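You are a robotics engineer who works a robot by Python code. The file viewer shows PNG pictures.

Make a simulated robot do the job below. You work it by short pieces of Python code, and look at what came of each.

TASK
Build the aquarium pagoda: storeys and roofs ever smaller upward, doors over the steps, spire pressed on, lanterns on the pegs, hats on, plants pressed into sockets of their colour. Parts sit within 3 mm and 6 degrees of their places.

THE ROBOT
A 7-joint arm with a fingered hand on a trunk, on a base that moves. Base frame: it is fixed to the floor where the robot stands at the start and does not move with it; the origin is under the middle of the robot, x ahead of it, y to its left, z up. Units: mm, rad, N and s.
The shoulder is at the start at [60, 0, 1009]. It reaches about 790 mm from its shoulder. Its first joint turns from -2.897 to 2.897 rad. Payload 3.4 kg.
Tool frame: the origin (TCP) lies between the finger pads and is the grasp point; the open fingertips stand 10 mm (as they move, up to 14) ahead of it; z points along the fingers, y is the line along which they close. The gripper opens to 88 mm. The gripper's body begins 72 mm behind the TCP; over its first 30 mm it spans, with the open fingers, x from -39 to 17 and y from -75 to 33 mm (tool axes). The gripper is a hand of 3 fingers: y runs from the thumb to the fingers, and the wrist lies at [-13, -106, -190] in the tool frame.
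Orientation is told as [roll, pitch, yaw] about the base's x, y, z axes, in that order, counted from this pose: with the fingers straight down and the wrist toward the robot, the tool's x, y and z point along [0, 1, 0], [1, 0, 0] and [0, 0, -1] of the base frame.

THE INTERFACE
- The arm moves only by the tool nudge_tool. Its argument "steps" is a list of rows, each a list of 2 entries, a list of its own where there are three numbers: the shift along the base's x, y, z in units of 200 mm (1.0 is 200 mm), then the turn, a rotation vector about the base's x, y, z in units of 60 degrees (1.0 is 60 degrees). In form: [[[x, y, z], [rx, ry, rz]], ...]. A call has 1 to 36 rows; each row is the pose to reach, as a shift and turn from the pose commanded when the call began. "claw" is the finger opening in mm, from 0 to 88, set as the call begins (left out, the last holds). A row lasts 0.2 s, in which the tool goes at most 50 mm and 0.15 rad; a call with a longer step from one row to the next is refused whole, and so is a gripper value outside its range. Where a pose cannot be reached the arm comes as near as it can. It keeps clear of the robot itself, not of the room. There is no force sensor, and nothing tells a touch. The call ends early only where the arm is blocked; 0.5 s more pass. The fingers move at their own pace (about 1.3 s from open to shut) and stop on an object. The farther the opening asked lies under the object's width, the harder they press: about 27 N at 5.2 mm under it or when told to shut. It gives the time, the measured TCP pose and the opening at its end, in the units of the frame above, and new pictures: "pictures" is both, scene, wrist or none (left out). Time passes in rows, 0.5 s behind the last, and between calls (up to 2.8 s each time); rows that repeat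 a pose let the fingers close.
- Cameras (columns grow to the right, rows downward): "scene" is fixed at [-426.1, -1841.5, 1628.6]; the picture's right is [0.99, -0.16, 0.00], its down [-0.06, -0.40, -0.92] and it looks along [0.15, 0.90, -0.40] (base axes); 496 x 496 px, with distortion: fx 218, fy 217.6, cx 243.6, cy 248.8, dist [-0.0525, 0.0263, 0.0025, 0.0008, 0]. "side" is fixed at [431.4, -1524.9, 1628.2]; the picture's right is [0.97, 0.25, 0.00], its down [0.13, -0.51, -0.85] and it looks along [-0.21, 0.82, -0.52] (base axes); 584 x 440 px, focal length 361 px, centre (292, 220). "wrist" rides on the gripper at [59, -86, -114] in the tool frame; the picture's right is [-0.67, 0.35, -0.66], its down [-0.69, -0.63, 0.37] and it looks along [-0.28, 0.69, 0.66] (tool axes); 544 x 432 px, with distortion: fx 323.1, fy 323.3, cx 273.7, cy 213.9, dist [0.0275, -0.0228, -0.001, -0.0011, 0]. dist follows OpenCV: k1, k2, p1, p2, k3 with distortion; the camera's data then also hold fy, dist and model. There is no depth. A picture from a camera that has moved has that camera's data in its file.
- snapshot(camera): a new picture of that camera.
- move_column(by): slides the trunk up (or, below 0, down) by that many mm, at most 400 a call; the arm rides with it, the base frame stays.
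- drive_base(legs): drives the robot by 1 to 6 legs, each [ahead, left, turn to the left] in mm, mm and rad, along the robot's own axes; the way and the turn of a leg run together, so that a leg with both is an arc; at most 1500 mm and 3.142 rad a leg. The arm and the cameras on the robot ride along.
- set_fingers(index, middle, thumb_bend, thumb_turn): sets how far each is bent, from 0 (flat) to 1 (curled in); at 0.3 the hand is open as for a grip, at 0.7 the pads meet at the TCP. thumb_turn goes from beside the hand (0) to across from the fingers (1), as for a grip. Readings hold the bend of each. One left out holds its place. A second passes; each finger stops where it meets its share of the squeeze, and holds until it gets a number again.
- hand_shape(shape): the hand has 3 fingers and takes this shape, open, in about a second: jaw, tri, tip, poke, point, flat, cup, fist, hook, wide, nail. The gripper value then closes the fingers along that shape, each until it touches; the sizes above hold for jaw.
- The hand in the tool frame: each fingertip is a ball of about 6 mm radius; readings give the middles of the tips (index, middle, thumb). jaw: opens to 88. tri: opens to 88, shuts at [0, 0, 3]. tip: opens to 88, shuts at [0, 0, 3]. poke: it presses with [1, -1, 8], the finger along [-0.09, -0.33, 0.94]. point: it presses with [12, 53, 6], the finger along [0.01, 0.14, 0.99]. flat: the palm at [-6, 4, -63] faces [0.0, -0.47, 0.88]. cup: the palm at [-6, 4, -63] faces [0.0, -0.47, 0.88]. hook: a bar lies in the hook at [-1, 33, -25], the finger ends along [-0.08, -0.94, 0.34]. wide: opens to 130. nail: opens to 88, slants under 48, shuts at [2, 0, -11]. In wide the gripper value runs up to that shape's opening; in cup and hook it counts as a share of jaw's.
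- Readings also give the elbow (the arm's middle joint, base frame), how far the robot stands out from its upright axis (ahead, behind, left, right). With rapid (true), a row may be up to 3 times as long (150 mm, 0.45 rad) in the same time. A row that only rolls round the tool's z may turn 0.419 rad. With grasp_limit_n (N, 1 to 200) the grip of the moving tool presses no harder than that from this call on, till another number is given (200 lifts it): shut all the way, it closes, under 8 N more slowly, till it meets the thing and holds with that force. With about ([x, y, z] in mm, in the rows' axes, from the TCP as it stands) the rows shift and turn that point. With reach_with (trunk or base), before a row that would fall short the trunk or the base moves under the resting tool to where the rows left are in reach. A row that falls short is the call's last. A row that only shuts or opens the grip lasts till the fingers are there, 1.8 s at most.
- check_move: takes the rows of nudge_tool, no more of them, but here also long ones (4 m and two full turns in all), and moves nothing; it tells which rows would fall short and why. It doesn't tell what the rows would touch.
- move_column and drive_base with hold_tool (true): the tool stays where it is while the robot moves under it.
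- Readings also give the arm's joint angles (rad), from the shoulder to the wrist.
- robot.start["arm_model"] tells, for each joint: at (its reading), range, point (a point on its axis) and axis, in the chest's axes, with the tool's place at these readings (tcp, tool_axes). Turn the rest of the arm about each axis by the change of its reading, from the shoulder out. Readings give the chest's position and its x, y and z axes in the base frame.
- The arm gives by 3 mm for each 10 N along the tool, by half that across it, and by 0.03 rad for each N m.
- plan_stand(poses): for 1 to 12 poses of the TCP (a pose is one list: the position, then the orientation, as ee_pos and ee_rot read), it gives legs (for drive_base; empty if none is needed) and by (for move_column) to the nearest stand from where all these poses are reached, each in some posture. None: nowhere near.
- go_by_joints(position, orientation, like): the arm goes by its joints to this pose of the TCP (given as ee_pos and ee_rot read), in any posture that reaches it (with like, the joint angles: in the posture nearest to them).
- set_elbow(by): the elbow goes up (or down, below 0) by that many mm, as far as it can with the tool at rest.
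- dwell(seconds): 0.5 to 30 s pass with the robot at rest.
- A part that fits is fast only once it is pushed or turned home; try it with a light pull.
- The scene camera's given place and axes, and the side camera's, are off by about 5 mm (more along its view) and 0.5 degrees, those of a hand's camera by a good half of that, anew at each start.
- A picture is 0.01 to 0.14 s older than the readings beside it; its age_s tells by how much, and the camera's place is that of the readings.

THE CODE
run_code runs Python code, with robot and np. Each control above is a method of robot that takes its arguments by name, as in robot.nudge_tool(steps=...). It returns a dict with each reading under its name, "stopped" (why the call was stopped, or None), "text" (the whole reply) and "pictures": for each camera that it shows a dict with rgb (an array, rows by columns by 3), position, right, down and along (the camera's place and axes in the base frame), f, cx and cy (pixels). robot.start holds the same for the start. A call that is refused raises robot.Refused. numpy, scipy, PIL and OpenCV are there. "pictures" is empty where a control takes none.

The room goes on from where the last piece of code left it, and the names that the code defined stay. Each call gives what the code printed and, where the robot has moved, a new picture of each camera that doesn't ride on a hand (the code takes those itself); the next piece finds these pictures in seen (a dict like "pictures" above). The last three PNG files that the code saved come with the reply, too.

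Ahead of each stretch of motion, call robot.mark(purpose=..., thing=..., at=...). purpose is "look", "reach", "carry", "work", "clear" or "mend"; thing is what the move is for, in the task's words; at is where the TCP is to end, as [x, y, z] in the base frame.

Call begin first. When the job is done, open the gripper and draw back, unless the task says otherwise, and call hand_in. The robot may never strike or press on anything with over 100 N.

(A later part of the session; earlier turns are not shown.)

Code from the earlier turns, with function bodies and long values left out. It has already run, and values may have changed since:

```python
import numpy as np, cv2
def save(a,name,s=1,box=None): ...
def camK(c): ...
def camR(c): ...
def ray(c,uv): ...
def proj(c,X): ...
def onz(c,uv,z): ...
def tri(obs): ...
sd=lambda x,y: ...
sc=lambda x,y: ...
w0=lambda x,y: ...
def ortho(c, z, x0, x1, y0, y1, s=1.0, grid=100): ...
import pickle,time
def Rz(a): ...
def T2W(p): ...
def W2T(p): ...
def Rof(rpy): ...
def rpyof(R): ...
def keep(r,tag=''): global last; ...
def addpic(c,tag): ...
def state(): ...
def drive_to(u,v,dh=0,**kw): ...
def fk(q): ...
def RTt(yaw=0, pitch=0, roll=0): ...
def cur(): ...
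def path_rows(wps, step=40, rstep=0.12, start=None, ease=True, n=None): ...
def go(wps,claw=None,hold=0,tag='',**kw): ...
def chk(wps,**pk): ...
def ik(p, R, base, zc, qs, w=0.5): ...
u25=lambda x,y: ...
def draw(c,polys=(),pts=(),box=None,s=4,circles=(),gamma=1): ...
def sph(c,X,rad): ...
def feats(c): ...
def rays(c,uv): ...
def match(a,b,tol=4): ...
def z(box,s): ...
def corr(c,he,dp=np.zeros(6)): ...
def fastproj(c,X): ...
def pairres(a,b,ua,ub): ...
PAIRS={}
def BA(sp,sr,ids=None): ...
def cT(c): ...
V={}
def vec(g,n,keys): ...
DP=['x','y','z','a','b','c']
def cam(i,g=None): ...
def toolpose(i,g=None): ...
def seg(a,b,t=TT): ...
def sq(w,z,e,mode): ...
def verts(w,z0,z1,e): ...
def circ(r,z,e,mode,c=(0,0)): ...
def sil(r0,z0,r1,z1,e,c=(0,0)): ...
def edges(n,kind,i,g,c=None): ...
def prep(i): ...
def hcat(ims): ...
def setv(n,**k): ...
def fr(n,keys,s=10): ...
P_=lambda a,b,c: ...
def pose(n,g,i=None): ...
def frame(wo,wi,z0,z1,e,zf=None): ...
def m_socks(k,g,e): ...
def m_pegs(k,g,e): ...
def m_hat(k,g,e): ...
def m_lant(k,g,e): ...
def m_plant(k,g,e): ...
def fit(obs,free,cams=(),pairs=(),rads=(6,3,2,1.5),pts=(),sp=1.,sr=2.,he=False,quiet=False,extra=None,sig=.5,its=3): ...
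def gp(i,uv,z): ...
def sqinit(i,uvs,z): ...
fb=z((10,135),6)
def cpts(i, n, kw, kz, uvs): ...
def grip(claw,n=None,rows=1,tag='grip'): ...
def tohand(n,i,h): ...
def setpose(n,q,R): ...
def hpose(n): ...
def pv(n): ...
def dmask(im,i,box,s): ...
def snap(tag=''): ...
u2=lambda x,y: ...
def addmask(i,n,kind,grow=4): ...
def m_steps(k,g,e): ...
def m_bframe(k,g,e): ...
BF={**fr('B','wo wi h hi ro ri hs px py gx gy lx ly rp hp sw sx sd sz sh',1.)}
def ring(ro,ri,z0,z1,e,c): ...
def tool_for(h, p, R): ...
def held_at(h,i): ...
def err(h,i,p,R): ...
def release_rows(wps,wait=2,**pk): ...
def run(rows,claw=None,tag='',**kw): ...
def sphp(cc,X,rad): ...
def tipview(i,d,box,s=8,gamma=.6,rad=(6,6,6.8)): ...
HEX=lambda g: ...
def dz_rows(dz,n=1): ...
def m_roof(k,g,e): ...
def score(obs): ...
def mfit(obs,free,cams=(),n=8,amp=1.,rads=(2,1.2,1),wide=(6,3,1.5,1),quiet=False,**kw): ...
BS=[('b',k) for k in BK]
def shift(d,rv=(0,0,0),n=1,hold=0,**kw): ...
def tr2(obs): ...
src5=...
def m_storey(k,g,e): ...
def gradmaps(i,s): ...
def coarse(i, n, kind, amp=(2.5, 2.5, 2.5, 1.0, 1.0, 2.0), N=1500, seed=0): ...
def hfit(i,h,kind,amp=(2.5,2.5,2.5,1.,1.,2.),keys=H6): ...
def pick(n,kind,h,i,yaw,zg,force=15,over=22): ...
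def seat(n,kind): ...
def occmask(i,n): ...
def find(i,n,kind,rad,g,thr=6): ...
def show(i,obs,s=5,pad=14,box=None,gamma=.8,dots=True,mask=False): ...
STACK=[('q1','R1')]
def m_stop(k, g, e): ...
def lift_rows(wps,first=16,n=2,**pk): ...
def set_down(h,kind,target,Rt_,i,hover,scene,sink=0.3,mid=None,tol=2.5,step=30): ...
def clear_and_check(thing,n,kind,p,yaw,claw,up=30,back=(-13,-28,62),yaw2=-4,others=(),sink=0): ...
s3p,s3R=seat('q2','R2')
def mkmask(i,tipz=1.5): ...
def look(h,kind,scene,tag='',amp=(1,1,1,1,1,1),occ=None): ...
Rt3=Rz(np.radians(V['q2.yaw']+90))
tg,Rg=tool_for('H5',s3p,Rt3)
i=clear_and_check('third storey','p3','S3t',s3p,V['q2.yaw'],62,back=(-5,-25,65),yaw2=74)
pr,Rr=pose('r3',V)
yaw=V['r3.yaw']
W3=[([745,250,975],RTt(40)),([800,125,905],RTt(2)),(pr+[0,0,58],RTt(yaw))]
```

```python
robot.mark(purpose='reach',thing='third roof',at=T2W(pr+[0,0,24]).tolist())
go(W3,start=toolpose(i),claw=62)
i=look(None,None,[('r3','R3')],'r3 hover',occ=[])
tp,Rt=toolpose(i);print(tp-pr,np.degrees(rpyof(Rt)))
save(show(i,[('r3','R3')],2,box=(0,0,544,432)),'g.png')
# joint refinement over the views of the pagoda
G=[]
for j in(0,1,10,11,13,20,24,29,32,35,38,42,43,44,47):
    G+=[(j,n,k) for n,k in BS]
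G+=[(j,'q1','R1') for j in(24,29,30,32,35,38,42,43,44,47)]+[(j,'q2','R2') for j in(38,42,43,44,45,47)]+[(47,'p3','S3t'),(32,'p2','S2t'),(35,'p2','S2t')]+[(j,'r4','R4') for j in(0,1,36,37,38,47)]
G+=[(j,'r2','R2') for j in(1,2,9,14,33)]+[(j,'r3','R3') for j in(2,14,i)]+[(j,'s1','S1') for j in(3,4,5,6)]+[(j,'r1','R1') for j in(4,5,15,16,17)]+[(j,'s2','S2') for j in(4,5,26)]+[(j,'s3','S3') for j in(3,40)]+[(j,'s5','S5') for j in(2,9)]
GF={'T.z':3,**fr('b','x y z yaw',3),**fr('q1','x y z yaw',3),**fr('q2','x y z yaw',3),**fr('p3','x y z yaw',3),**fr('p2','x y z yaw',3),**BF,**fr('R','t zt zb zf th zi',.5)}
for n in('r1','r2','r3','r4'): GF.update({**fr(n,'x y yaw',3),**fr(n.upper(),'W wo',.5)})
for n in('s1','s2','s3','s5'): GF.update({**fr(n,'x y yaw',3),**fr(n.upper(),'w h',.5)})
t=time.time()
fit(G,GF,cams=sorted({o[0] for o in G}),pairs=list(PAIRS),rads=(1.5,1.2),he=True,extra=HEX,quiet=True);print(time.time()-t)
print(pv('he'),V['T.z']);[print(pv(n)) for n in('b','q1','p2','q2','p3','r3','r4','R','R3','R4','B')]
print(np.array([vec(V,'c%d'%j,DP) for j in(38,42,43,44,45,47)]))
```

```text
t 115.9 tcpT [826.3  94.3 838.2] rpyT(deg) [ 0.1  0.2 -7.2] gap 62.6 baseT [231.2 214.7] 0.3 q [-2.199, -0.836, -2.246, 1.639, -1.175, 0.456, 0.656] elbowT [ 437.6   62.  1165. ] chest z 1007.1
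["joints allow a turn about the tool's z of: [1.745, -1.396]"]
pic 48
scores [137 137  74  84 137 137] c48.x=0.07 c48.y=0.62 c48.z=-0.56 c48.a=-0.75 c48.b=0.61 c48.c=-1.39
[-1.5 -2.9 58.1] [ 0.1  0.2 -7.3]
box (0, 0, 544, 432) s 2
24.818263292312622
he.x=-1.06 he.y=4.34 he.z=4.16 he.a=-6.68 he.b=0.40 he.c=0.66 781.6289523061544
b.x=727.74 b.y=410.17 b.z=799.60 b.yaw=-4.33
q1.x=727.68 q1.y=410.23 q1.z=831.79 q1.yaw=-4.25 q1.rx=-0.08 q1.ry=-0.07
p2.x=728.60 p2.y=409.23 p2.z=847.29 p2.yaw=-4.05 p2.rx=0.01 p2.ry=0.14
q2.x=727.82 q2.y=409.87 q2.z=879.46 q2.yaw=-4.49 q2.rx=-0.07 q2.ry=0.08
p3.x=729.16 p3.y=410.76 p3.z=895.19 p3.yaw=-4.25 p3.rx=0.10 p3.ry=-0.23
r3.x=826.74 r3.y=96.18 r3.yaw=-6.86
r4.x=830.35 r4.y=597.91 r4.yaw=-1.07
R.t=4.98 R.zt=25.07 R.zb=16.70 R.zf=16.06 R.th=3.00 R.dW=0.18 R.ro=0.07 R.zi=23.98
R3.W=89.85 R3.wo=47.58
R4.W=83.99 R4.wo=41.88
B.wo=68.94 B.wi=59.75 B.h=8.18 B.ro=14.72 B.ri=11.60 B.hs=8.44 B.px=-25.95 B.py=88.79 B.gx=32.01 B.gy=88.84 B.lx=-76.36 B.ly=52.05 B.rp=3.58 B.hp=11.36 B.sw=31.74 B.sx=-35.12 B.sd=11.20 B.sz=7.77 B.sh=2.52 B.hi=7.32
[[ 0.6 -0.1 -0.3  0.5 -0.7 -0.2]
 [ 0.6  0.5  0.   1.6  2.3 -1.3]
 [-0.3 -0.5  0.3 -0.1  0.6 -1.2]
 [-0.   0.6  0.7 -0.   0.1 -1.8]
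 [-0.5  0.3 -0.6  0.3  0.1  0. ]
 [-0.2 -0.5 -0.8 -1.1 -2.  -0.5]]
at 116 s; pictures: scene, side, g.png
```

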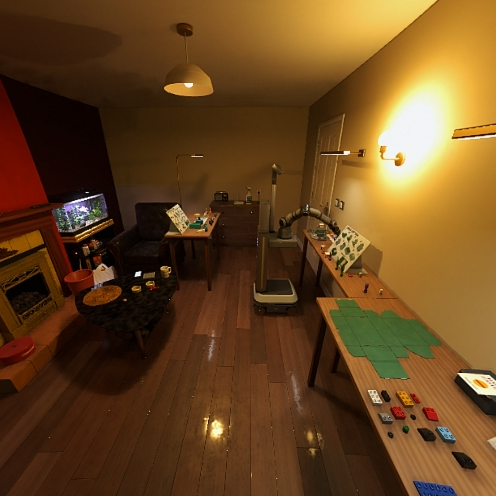

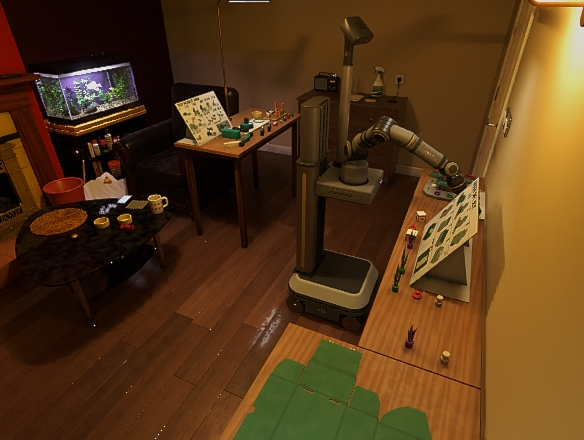

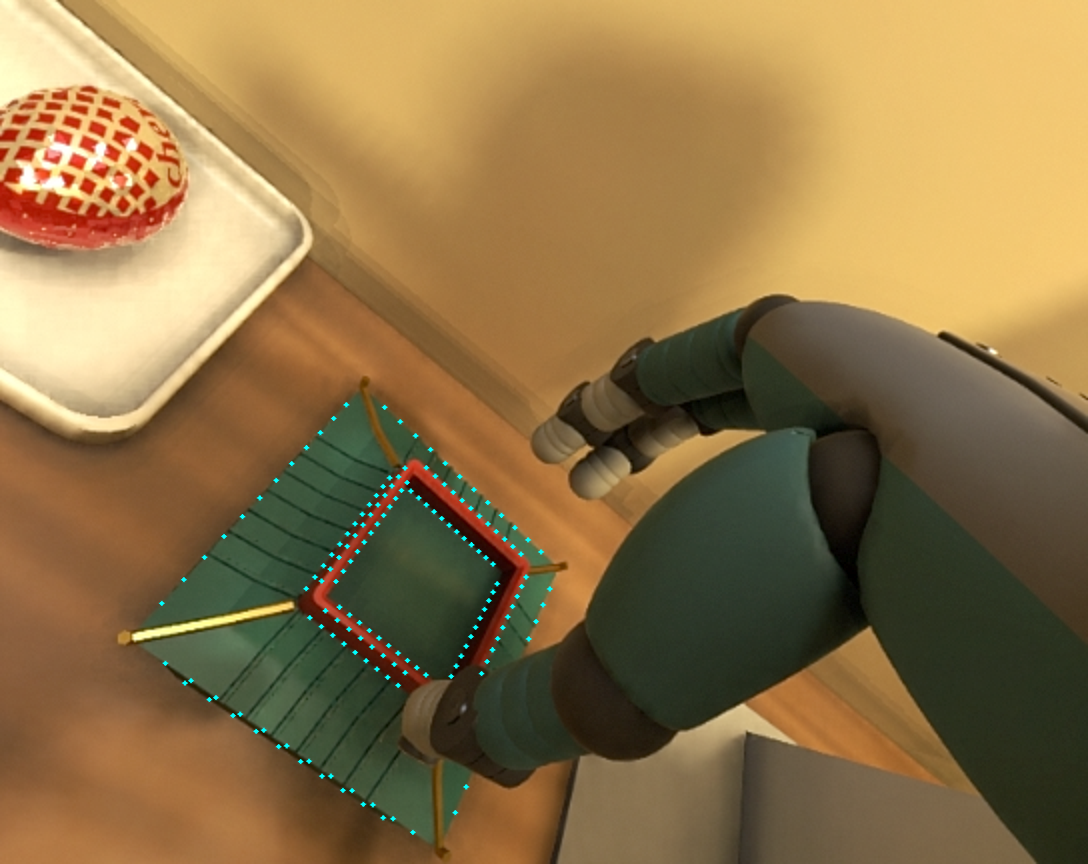

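```python
i=pick('r3','R3','H6',48,V['r3.yaw'],23.3,force=12,over=12)
def topof(n): return np.array([V[n+'.x'],V[n+'.y'],V[n+'.z']+36.1])
t3=topof('p3')-[0,0,4.]
robot.mark(purpose='carry',thing='third roof',at=T2W(t3+[0,0,24]).tolist())
p,R=cur()
run(lift_rows([(p+[-3,5,60],R),([760,215,975],RTt(-5)),([712,360,1005],RTt(-4))]))
i=look('H6','R3',BS+STACK[:3]+[('r4','R4')],'r3 approach')
save(show(i,[('H6','R3')]+STACK+BS+[('r4','R4')],2,box=(0,0,544,432)),'f.png')
tg,Rg=tool_for('H6',t3,Rz(np.radians(V['p3.yaw'])))
chk([(tg+[-3,-8,34],Rg),(tg+[0,0,14],Rg),(tg,Rg),(tg+[0,0,30],Rg)],start=toolpose(i),step=25)
```

```text
t 116.8 tcpT [826.   97.6 804.9] rpyT(deg) [ 0.2 -0.5 -6.6] gap 62.6 baseT [231.2 214.7] 0.3 q [-2.204, -0.93, -2.246, 1.649, -1.403, 0.433, 0.824] elbowT [ 448.7   53.9 1146.8] chest z 1005.4
["joints allow a turn about the tool's z of: [1.92, -1.396]"]
t 118.2 tcpT [825.9  97.5 804.9] rpyT(deg) [ 0.2 -0.5 -6.6] gap 42.9 baseT [231.2 214.7] 0.3 q [-2.206, -0.93, -2.246, 1.649, -1.403, 0.433, 0.822] elbowT [ 448.7   53.9 1146.8] chest z 1005.4
[[5.8, 27.2, 2.5], [-10.3, 27.4, 3.5], [0.5, -29.3, 2.0]] [0.51, 0.51, 0.5, 1.0]
pic 49
H6 scores [41, 94, 94, 94] H6.x=-1.56 H6.y=-2.33 H6.z=-23.59 H6.rx=-0.14 H6.ry=0.39 H6.yaw=-0.57
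t 122.0 tcpT [ 713.3  360.4 1004.8] rpyT(deg) [ 0.1  0.3 -4.1] gap 41.4 baseT [231.2 214.7] 0.3 q [-2.145, -0.248, -1.588, 1.89, -0.82, 0.829, 1.012] elbowT [ 358.9  181.  1261.6] chest z 1005.4
pic 50
H6 scores [92, 92, 92, 92] H6.x=-1.46 H6.y=-1.59 H6.z=-23.31 H6.rx=0.97 H6.ry=-0.14 H6.yaw=-0.27
scores [135 172 112 172 172 169] c50.x=0.94 c50.y=0.63 c50.z=-1.07 c50.a=-3.93 c50.b=-2.70 c50.c=-0.73
box (0, 0, 544, 432) s 2
every row is in reach
fingertips at the last pose, as now bent (base frame): [[818.0, 274.0, 977.0], [815.0, 261.0, 977.0], [764.0, 283.0, 977.0]]
at 122 s; pictures: scene, side, f.png
```

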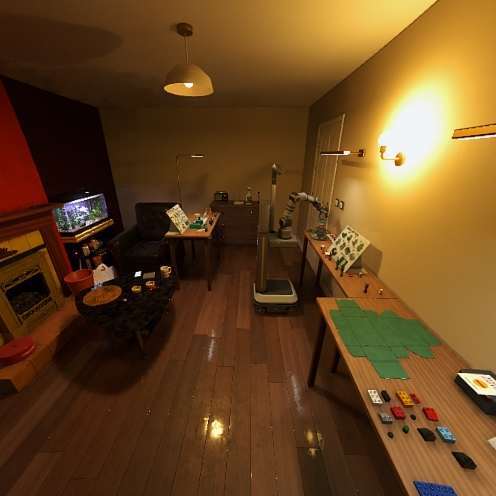

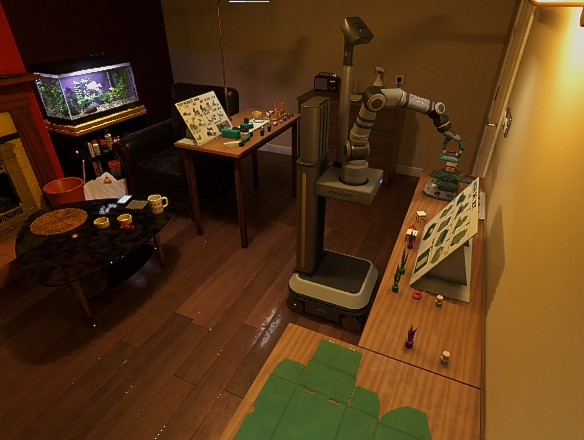

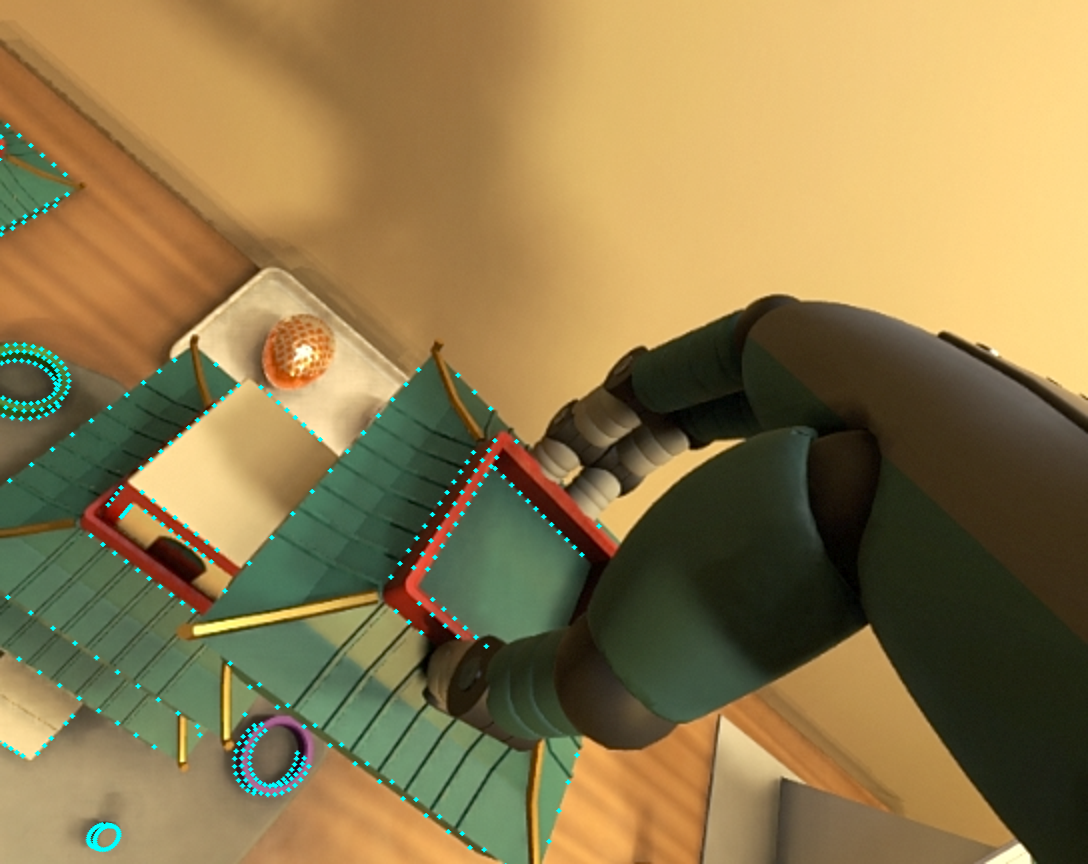

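```python
V['p3.z']=V['q2.z']+V['R.zf'];V['p3.rx']=0.;V['p3.ry']=0.
fit([(j,n,k) for j in(47,50) for n,k in BS+STACK[:3]+[('r4','R4')]],fr('p3','x y yaw',2),cams=[47,50],rads=(1.5,1.2,1))
t3=topof('p3')-[0,0,4.];R3_=Rz(np.radians(V['p3.yaw']))
i,ok=set_down('H6','R3',t3,R3_,50,14,BS+STACK[1:4]+[('r4','R4')],mid=8,sink=.8)
save(show(i,[('H6','R3')]+STACK+BS+[('r4','R4')],2,box=(0,0,544,432)),'f.png')
```

```text
p3.x=728.81(0.1) p3.y=410.32(0.1) p3.yaw=-4.20(0.1)
47:b:102/0.18 47:b:59/0.37 47:b:19/0.04 47:p3:100/0.16 47:q2:27/0.31 47:r4:134/0.11 50:b:118/0.26 50:b:53/0.39 50:b:8/0.06 50:p3:46/0.19 50:q2:22/0.41 50:r4:17/0.11
t 123.4 tcpT [729.8 411.  963.3] rpyT(deg) [-1.1  0.  -3.8] gap 41.4 baseT [231.2 214.7] 0.3 q [-2.691, -0.433, -1.962, 1.801, -1.103, 0.909, 1.269] elbowT [ 417.7  189.3 1237.4] chest z 1005.4
["joints allow a turn about the tool's z of: [0.524, -2.269]"]
pic 51
H6 scores [89, 89, 89, 89] H6.x=-1.47 H6.y=-1.55 H6.z=-23.21 H6.rx=1.08 H6.ry=-0.12 H6.yaw=-0.26
scores [ 69 190 172 188 187 128] c51.x=0.22 c51.y=-1.20 c51.z=0.58 c51.a=-0.68 c51.b=-4.61 c51.c=0.57
held - target [-0.1 -1.6 12.5] rot [-0.1 -0.4  0.1] cam corr [ 0.2 -1.2  0.6 -0.7 -4.6  0.6]
t 124.5 tcpT [730.8 413.5 950.2] rpyT(deg) [-1.2  0.5 -4. ] gap 41.1 baseT [231.2 214.7] 0.3 q [-2.69, -0.496, -1.939, 1.812, -1.178, 0.93, 1.318] elbowT [ 431.5  186.  1229. ] chest z 1006.4
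["joints allow a turn about the tool's z of: [0.524, -2.269]"]
pic 52
H6 scores [85, 85, 85, 85] H6.x=-1.38 H6.y=-1.36 H6.z=-23.35 H6.rx=1.01 H6.ry=0.28 H6.yaw=-1.65
scores [198 198 180 198 198 135] c52.x=-0.47 c52.y=-1.13 c52.z=0.37 c52.a=1.79 c52.b=-0.29 c52.c=-1.04
held - target [ 0.7  0.2 -0.2] rot [-0.1  0.8 -1.3] cam corr [-0.5 -1.1  0.4  1.8 -0.3 -1. ]
box (0, 0, 544, 432) s 2
at 125 s; pictures: scene, side, f.png
```

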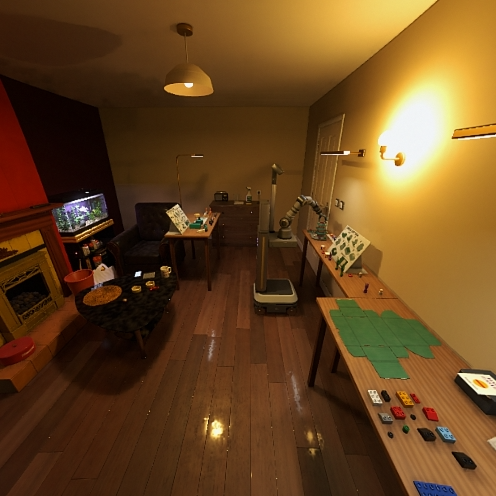

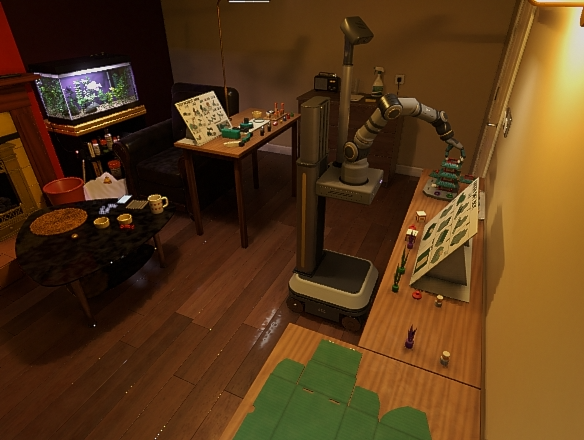

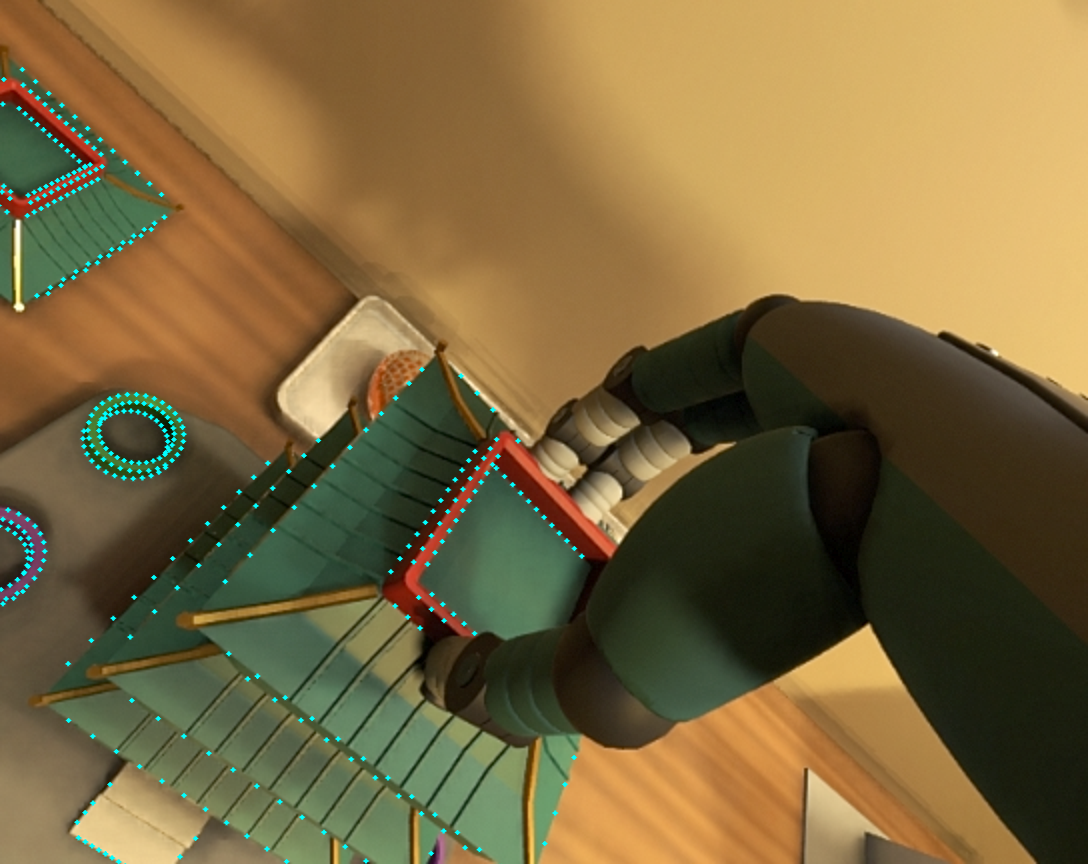

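```python
i=clear_and_check('third roof','q3','R3',t3,V['p3.yaw']-1,56,others=[('r4','R4')],sink=0)
save(show(i,STACK+BS,2,box=(0,100,400,432)),'f.png')
ps,Rs=pose('s4',V);yaw=V['s4.yaw']
W4=[([670,200,985],RTt(-4)),([638,-50,920],RTt(yaw)),(ps+[0,4,100],RTt(yaw)),(ps+[0,0,72],RTt(yaw))]
chk(W4+[(ps+[0,0,26],RTt(yaw))],start=toolpose(i))
```

```text
t 126.8 tcpT [ 717.6  385.4 1013.9] rpyT(deg) [-0.1 -0.2 -3.8] gap 56.0 baseT [231.2 214.7] 0.3 q [-2.334, -0.339, -1.658, 1.817, -0.942, 0.93, 1.103] elbowT [ 382.6  175.8 1250. ] chest z 1006.4
pic 53
scores [183 182 183 183 183 181] c53.x=0.22 c53.y=-0.49 c53.z=-0.71 c53.a=0.32 c53.b=-0.10 c53.c=-0.92
q3 scores [128, 128, 128, 128] q3.x=729.49 q3.y=410.71 q3.z=927.13 q3.yaw=-5.50 q3.rx=0.06 q3.ry=-0.04
aim [728.8 410.3 927.6] -5.202596922017141
box (0, 100, 400, 432) s 2
every row is in reach
fingertips at the last pose, as now bent (base frame): [[640.0, -222.0, 804.0], [636.0, -236.0, 803.0], [572.0, -210.0, 804.0]]
at 127 s; pictures: scene, side, f.png
```

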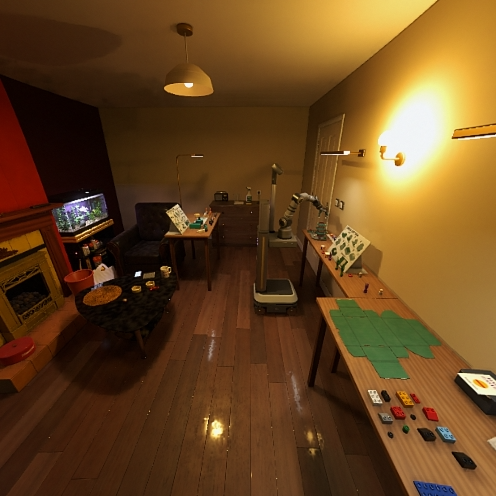

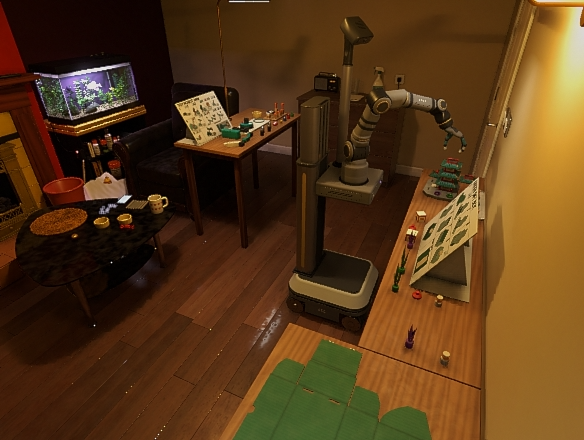

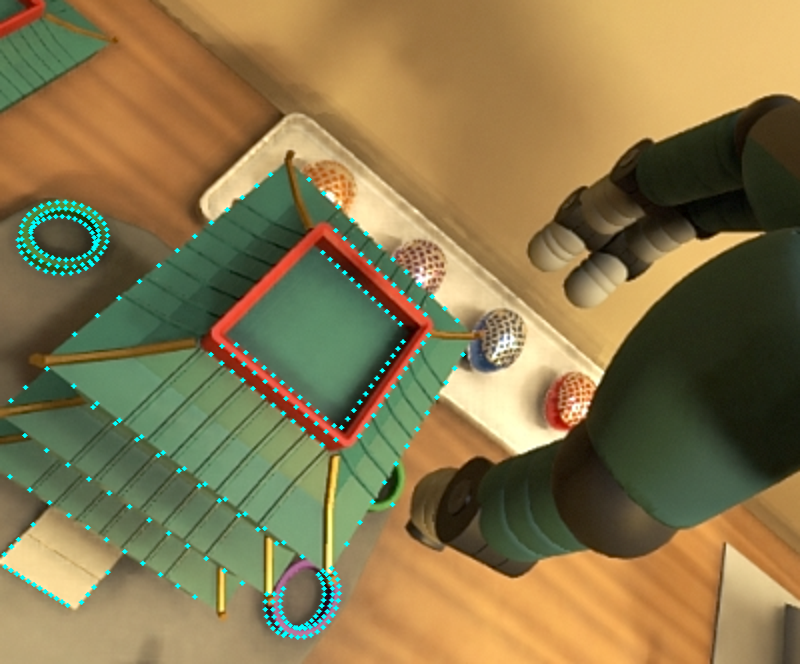

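```python
robot.mark(purpose='reach',thing='fourth storey',at=T2W(ps+[0,0,26]).tolist())
go(W4,start=toolpose(i),claw=53)
i=look(None,None,[('s4','S4')],'s4 hover',occ=[])
fit([(i,'s4','S4'),(3,'s4','S4'),(40,'s4','S4'),(0,'s4','S4')],{**fr('s4','x y yaw',2),**fr('S4','w h',.3)},cams=[i],rads=(1.5,1.2,1))
ps,Rs=pose('s4',V)
tp,Rt=toolpose(i);print(tp-ps,np.degrees(rpyof(Rt)))
save(show(i,[('s4','S4')],2,box=(0,0,544,432)),'g.png')
```

```text
t 131.0 tcpT [ 633.1 -107.3  853.3] rpyT(deg) [ 0.1 -0.1 -3.6] gap 53.4 baseT [231.2 214.7] 0.3 q [-1.175, -1.199, -1.7, 1.836, -1.121, 0.719, -0.19] elbowT [ 231.9  -20.1 1098.1] chest z 1007.5
["joints allow a turn about the tool's z of: [3.316, -1.745]"]
pic 54
scores [55 89 46 89 89 89] c54.x=-1.83 c54.y=0.03 c54.z=1.71 c54.a=-1.35 c54.b=-0.36 c54.c=3.63
s4.x=636.52(0.1) s4.y=-108.62(0.1) s4.yaw=-4.14(0.1) S4.w=39.88(0.1) S4.h=35.93(0.1)
54:s4:111/0.12 3:s4:78/0.14 40:s4:31/0.23 0:s4:130/0.21
[-3.3  1.1 73.1] [ 0.1 -0.2 -3.5]
box (0, 0, 544, 432) s 2
at 131 s; pictures: scene, side, g.png
```

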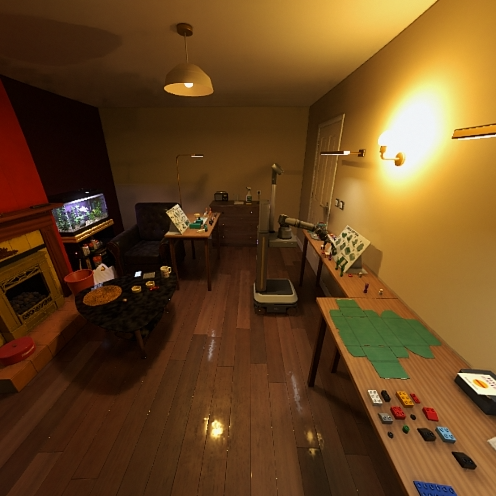

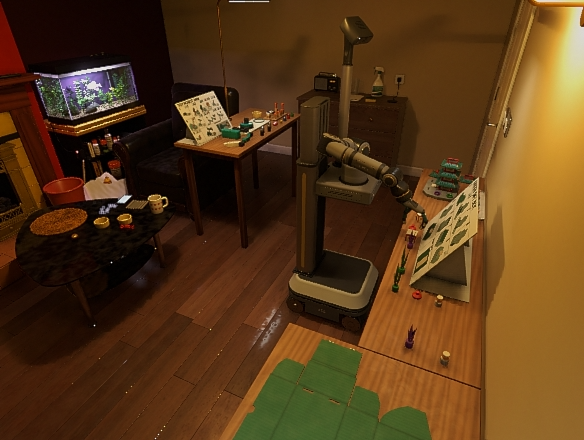

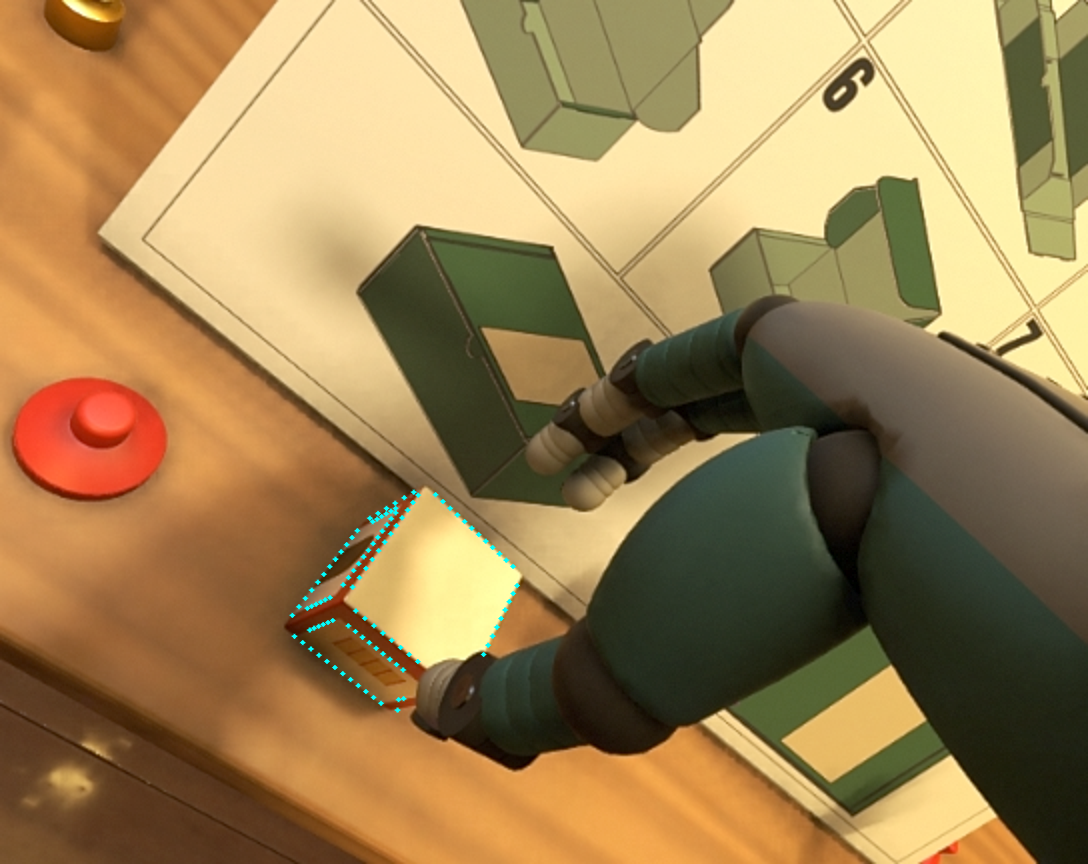

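```python
i=pick('s4','S4','H7',54,V['s4.yaw'],26)
s4p,_=seat('q3','R3');s4p[0]-=.5;s4p[1]-=.2
robot.mark(purpose='carry',thing='fourth storey',at=T2W(s4p+[0,0,26]).tolist())
p,R=cur()
go([(p+[0,0,45],R),([640,-85,915],RTt(3)),([660,0,985],RTt(25))])
drive_to(232,450);state()
W5=[([700,350,1035],RTt(82))]
chk(W5+[(s4p+[0,0,45],RTt(85.6)),(s4p+[0,0,26],RTt(85.6))])
```

```text
t 132.1 tcpT [ 637.1 -108.7  806.5] rpyT(deg) [ 0.1  0.3 -4.1] gap 53.4 baseT [231.2 214.7] 0.3 q [-1.244, -1.189, -1.854, 1.824, -1.127, 0.586, -0.192] elbowT [ 246.8  -28.8 1093.7] chest z 1006.0
["joints allow a turn about the tool's z of: [0.175, -1.92]"]
t 133.7 tcpT [ 636.7 -109.   806.1] rpyT(deg) [ 0.1  0.3 -4.1] gap 34.1 baseT [231.2 214.7] 0.3 q [-1.243, -1.19, -1.854, 1.824, -1.127, 0.586, -0.194] elbowT [ 246.8  -28.8 1093.7] chest z 1006.0
[[5.0, 21.6, 2.6], [-9.1, 23.5, 3.4], [0.1, -25.1, 1.5]] [0.55, 0.55, 0.55, 1.0]
pic 55
H7 scores [60, 59, 59, 60] H7.x=-1.13 H7.y=0.15 H7.z=-25.24 H7.rx=-0.35 H7.ry=-0.04 H7.yaw=0.00
t 135.9 tcpT [660.5  -1.5 984. ] rpyT(deg) [ 0.1  0.  24.8] gap 33.5 baseT [231.2 214.7] 0.3 q [-1.297, -1.119, -1.372, 1.74, -0.782, 1.1, -0.52] elbowT [ 263.   -17.3 1128.8] chest z 1007.0
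["joints allow a turn about the tool's z of: [3.491, -1.396]"]
t 137.9 tcpT [662.4 234.3 984.6] rpyT(deg) [-0.1  0.1 24.7] gap 33.5 baseT [235.8 451.9] -0.1 q [-1.299, -1.117, -1.372, 1.742, -0.784, 1.098, -0.522] elbowT [ 266.4  221.4 1127.5] chest z 1006.8
every row is in reach
fingertips at the last pose, as now bent (base frame): [[791.0, 297.0, 966.0], [805.0, 295.0, 966.0], [784.0, 250.0, 966.0]]
at 138 s; pictures: scene, side
```

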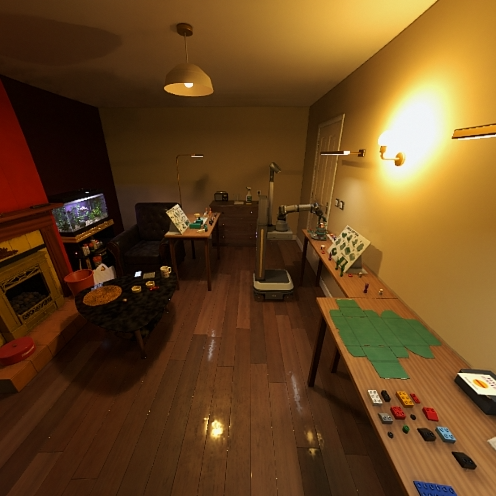

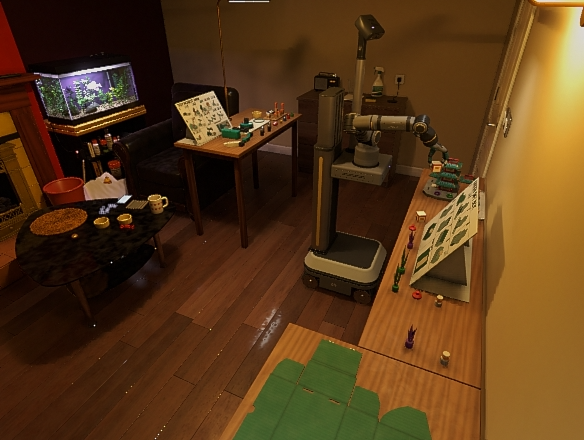

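```python
go([([708,365,1025],RTt(82))])
i=look('H7','S4',BS+STACK[:4],'s4 approach')
Rt4=Rz(np.radians(V['q3.yaw']+90+.7))
def set_down(h,kind,target,Rt_,i,hover,scene,sink=0.3,mid=None,tol=2.5,step=30,refit=True):
    tg,Rg=tool_for(h,target+[0,0,hover],Rt_)
    r=go([(tg+[-4,-12,20],Rg),(tg,Rg)],start=toolpose(i),step=step)
    i=look(h,kind,scene,h+' hover');err(h,i,target,Rt_)
    q,_=held_at(h,i)
    if np.linalg.norm((q-target)[:2])>tol: print('OFF, not lowering');return i,False
    tg,Rg=tool_for(h,target-[0,0,sink],Rt_)
    go([(tg+[0,0,mid if mid else hover*.55],Rg),(tg,Rg)],start=toolpose(i),n=3)
    j=look(h,kind+'t' if kind[0]=='S' and kind[1].isdigit() else kind,scene,h+' down');err(h,j,target,Rt_)
    return j,True
i,ok=set_down('H7','S4',s4p,Rt4,i,18,BS+STACK[:4],sink=.6)
save(show(i,[('H7','S4t')]+STACK+BS,3,box=(0,130,400,432)),'f.png')
```

```text
t 140.3 tcpT [ 709.2  366.2 1023.3] rpyT(deg) [-0.2  0.  82. ] gap 33.5 baseT [235.8 451.7] -0.1 q [-1.934, -1.187, -1.354, 1.29, -0.637, 1.627, -1.145] elbowT [ 411.3  238.4 1109.6] chest z 1006.8
["joints allow a turn about the tool's z of: [4.014, -0.524]"]
pic 56
H7 scores [67, 67, 67, 67] H7.x=-1.40 H7.y=0.31 H7.z=-25.05 H7.rx=-0.42 H7.ry=0.08 H7.yaw=-0.34
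scores [213 231 122 231 231 210] c56.x=0.53 c56.y=-1.06 c56.z=-0.30 c56.a=1.32 c56.b=-0.40 c56.c=-1.29
t 141.5 tcpT [728.4 411.6 987.3] rpyT(deg) [ 0.5  0.1 85.7] gap 33.5 baseT [235.8 451.7] -0.1 q [-2.046, -1.199, -1.45, 1.325, -0.634, 1.527, -1.157] elbowT [ 436.5  248.2 1105.7] chest z 1006.4
["joints allow a turn about the tool's z of: [3.665, -0.698]"]
pic 57
H7 scores [65, 65, 65, 65] H7.x=-1.47 H7.y=0.35 H7.z=-25.03 H7.rx=-0.34 H7.ry=0.11 H7.yaw=-0.37
scores [ 68 118  66 118 118  77] c57.x=-0.71 c57.y=1.11 c57.z=-0.07 c57.a=1.90 c57.b=0.00 c57.c=-3.97
held - target [-0.2  0.5 19.7] rot [-0.1  0.2  0. ] cam corr [-0.7  1.1 -0.1  1.9  0.  -4. ]
t 142.4 tcpT [728.4 412.3 968.1] rpyT(deg) [ 0.5  0.1 85.7] gap 33.5 baseT [235.8 451.7] -0.1 q [-2.028, -1.227, -1.471, 1.367, -0.651, 1.489, -1.171] elbowT [ 434.6  245.6 1096.6] chest z 1006.4
["joints allow a turn about the tool's z of: [3.84, -0.698]"]
pic 58
H7 scores [48, 48, 48, 48] H7.x=0.10 H7.y=-0.32 H7.z=-25.73 H7.rx=-0.79 H7.ry=-0.93 H7.yaw=0.06
scores [52 86 64 87 87 61] c58.x=0.77 c58.y=1.15 c58.z=0.65 c58.a=2.48 c58.b=3.77 c58.c=-4.05
held - target [ 0.9  1.2 -0.7] rot [ 0.9 -0.2  0.4] cam corr [ 0.8  1.1  0.7  2.5  3.8 -4. ]
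box (0, 130, 400, 432) s 3
at 142 s; pictures: scene, side, f.png
```

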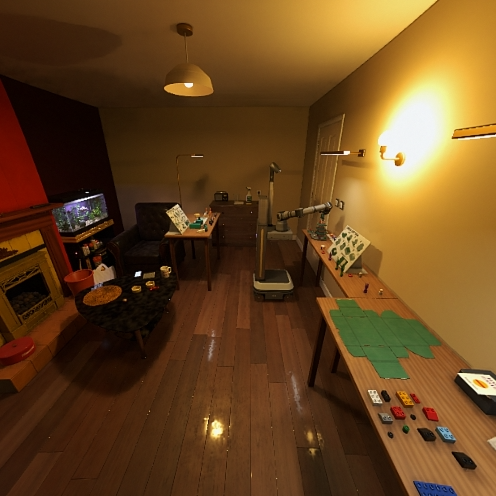

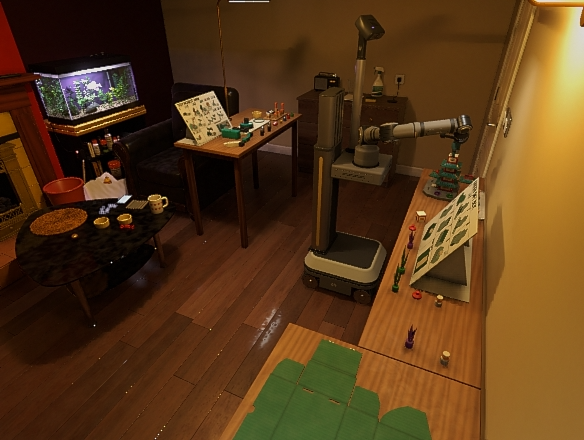

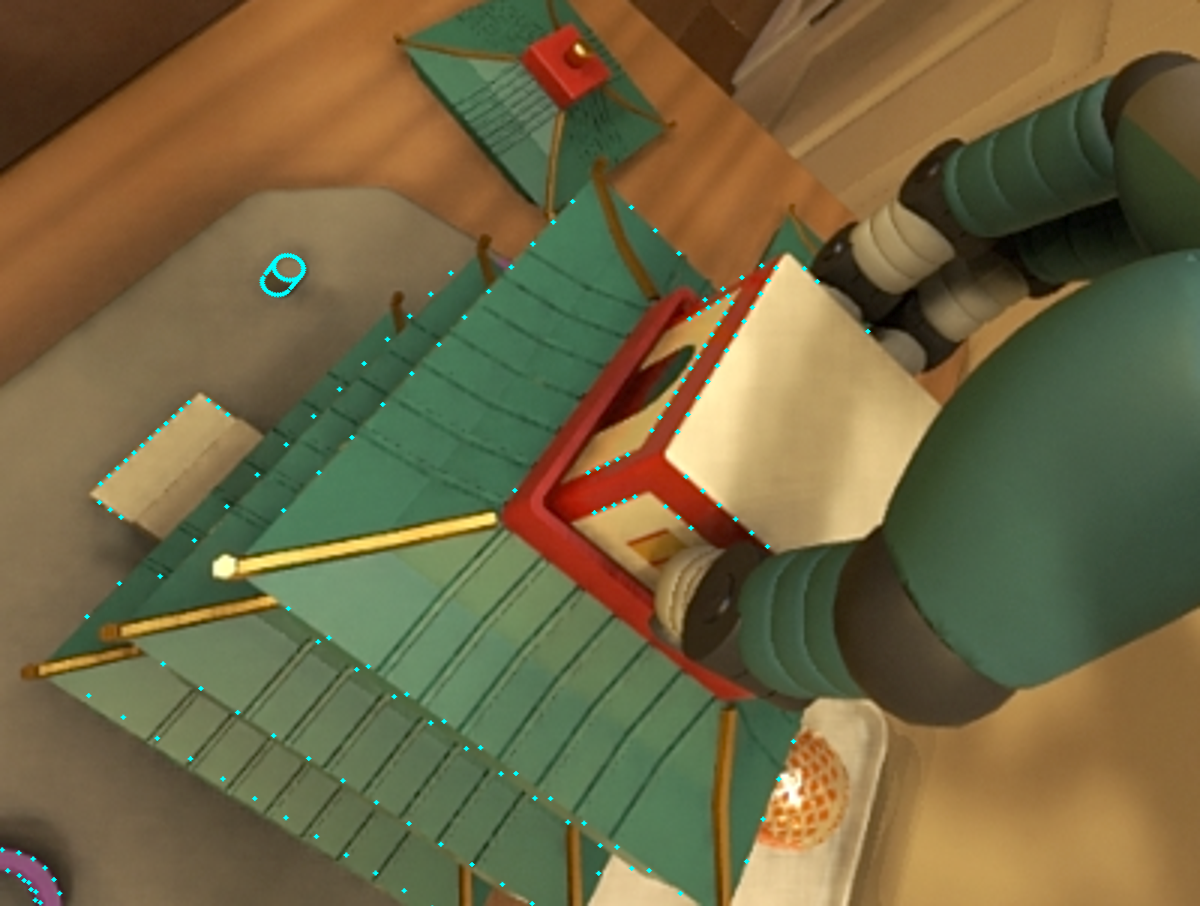

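```python
i=clear_and_check('fourth storey','p4','S4t',s4p,V['q3.yaw']+.7,55,back=(2,-3,66),yaw2=66)
save(show(i,STACK+BS,2,box=(0,100,400,432)),'f.png')
pr,Rr=pose('r4',V);yaw=V['r4.yaw']
W6=[([765,520,1025],RTt(30)),([820,594,920],RTt(2)),(pr+[0,0,58],RTt(yaw))]
chk(W6+[(pr+[0,0,24],RTt(yaw))],start=toolpose(i))
```

```text
t 145.4 tcpT [ 730.7  409.3 1033.2] rpyT(deg) [-0.1 -0.5 65.9] gap 53.9 baseT [235.8 451.7] -0.1 q [-1.911, -1.065, -1.401, 1.419, -0.592, 1.356, -0.862] elbowT [ 402.2  249.7 1136.8] chest z 1006.4
pic 59
scores [51 87 55 87 87 86] c59.x=1.74 c59.y=-0.62 c59.z=0.48 c59.a=-1.19 c59.b=1.66 c59.c=-1.61
Traceback (most recent call last):
  File "code70", line 2, in <module>
    i=clear_and_check('fourth storey','p4','S4t',s4p,V['q3.yaw']+.7,55,back=(2,-3,66),yaw2=66)
  File "code53", line 8, in clear_and_check
    hfit(i,n,kind,(1,1,1,.5,.5,1));print('aim',p,yaw)
    ~~~~^^^^^^^^^^^^^^^^^^^^^^^^^^
cv2.error: OpenCV(4.12.0) /io/opencv/modules/imgproc/src/imgwarp.cpp:1703: error: (-215:Assertion failed) !_map1.empty() in function 'remap'
at 145 s; pictures: scene, side
```

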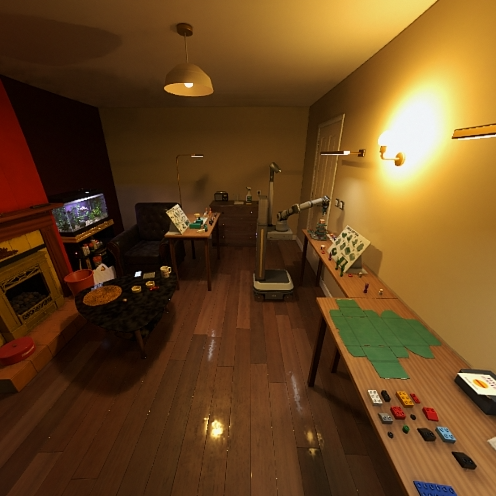

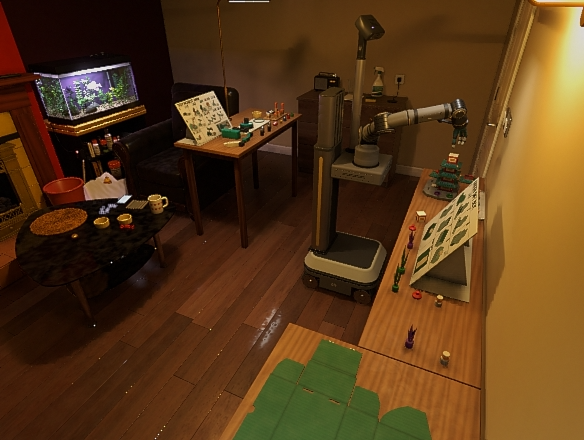

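```python
s_=src5[src5.index('def coarse'):src5.index('def hfit')]
s_=s_.replace("""m=PICS[i].get('mask',hm)
    if not n.startswith('H'):
        for k,o in PICS[i].get('occ',{}).items():
            if k!=n: m=m|o""","m=occmask(i,n)")
exec(s_)
i=59
setv('p4',x=s4p[0],y=s4p[1],z=s4p[2],yaw=V['q3.yaw']+.7,rx=0,ry=0)
hfit(i,'p4','S4t',(1,1,1,.5,.5,1));print(s4p)
save(show(i,STACK+BS+[('r4','R4')],2,box=(0,60,400,432)),'f.png')
pr,Rr=pose('r4',V);yaw=V['r4.yaw']
W6=[([765,520,1025],RTt(30)),([820,594,920],RTt(2)),(pr+[0,0,58],RTt(yaw))]
chk(W6+[(pr+[0,0,24],RTt(yaw))],start=toolpose(i))
```

```text
p4 scores [83, 83, 83, 83] p4.x=729.42 p4.y=410.62 p4.z=942.90 p4.yaw=-4.75 p4.rx=0.08 p4.ry=-0.00
[729.  410.5 943.2]
box (0, 60, 400, 432) s 2
every row is in reach
fingertips at the last pose, as now bent (base frame): [[954.0, 439.0, 802.0], [953.0, 425.0, 802.0], [888.0, 447.0, 803.0]]
at 145 s; pictures: scene, side, f.png
```

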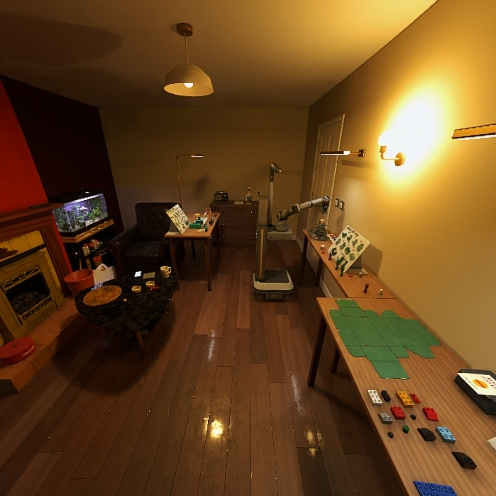

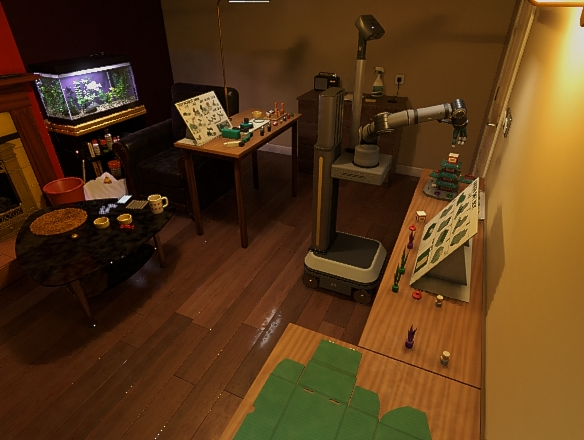

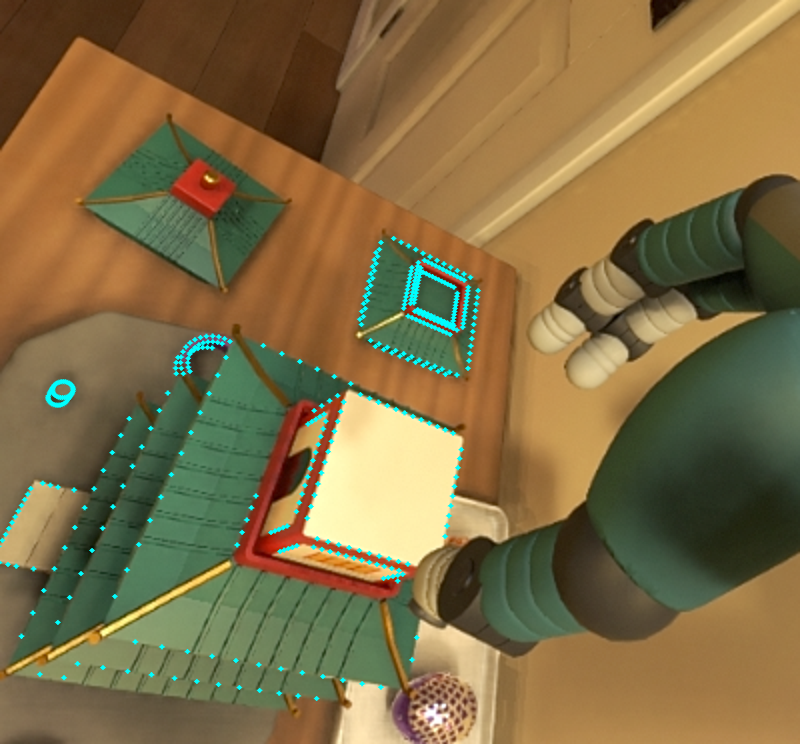

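```python
robot.mark(purpose='reach',thing='fourth roof',at=T2W(pr+[0,0,24]).tolist())
go(W6,start=toolpose(i),claw=55)
i=look(None,None,[('r4','R4')],'r4 hover',occ=[])
fit([(j,'r4','R4') for j in(i,59,52,37,47)],{**fr('r4','x y yaw',1),**fr('R4','W wo',.3)},cams=[i],rads=(1.5,1.2,1))
pr,Rr=pose('r4',V)
tp,Rt=toolpose(i);print(tp-pr,np.degrees(rpyof(Rt)))
save(show(i,[('r4','R4')],2,box=(0,0,544,432)),'g.png')
```

```text
t 149.2 tcpT [828.5 597.9 840.5] rpyT(deg) [-0.2  0.1 -0.9] gap 54.0 baseT [235.8 451.7] -0.1 q [-2.688, -0.993, -2.039, 1.602, -1.628, 0.85, 1.267] elbowT [ 512.   380.5 1137.1] chest z 1005.9
["joints allow a turn about the tool's z of: [0.698, -1.745]"]
pic 60
scores [130 131  57  87 131 130] c60.x=0.30 c60.y=-0.38 c60.z=-0.64 c60.a=-2.76 c60.b=-1.12 c60.c=-0.93
r4.x=830.35(0.0) r4.y=597.88(0.0) r4.yaw=-1.04(0.1) R4.W=83.99(0.1) R4.wo=41.72(0.1)
60:r4:155/0.10 59:r4:184/0.13 52:r4:90/0.06 37:r4:98/0.11 47:r4:135/0.11
[-2.5 -1.4 60.4] [-0.3  0.  -0.9]
box (0, 0, 544, 432) s 2
at 149 s; pictures: scene, side, g.png
```

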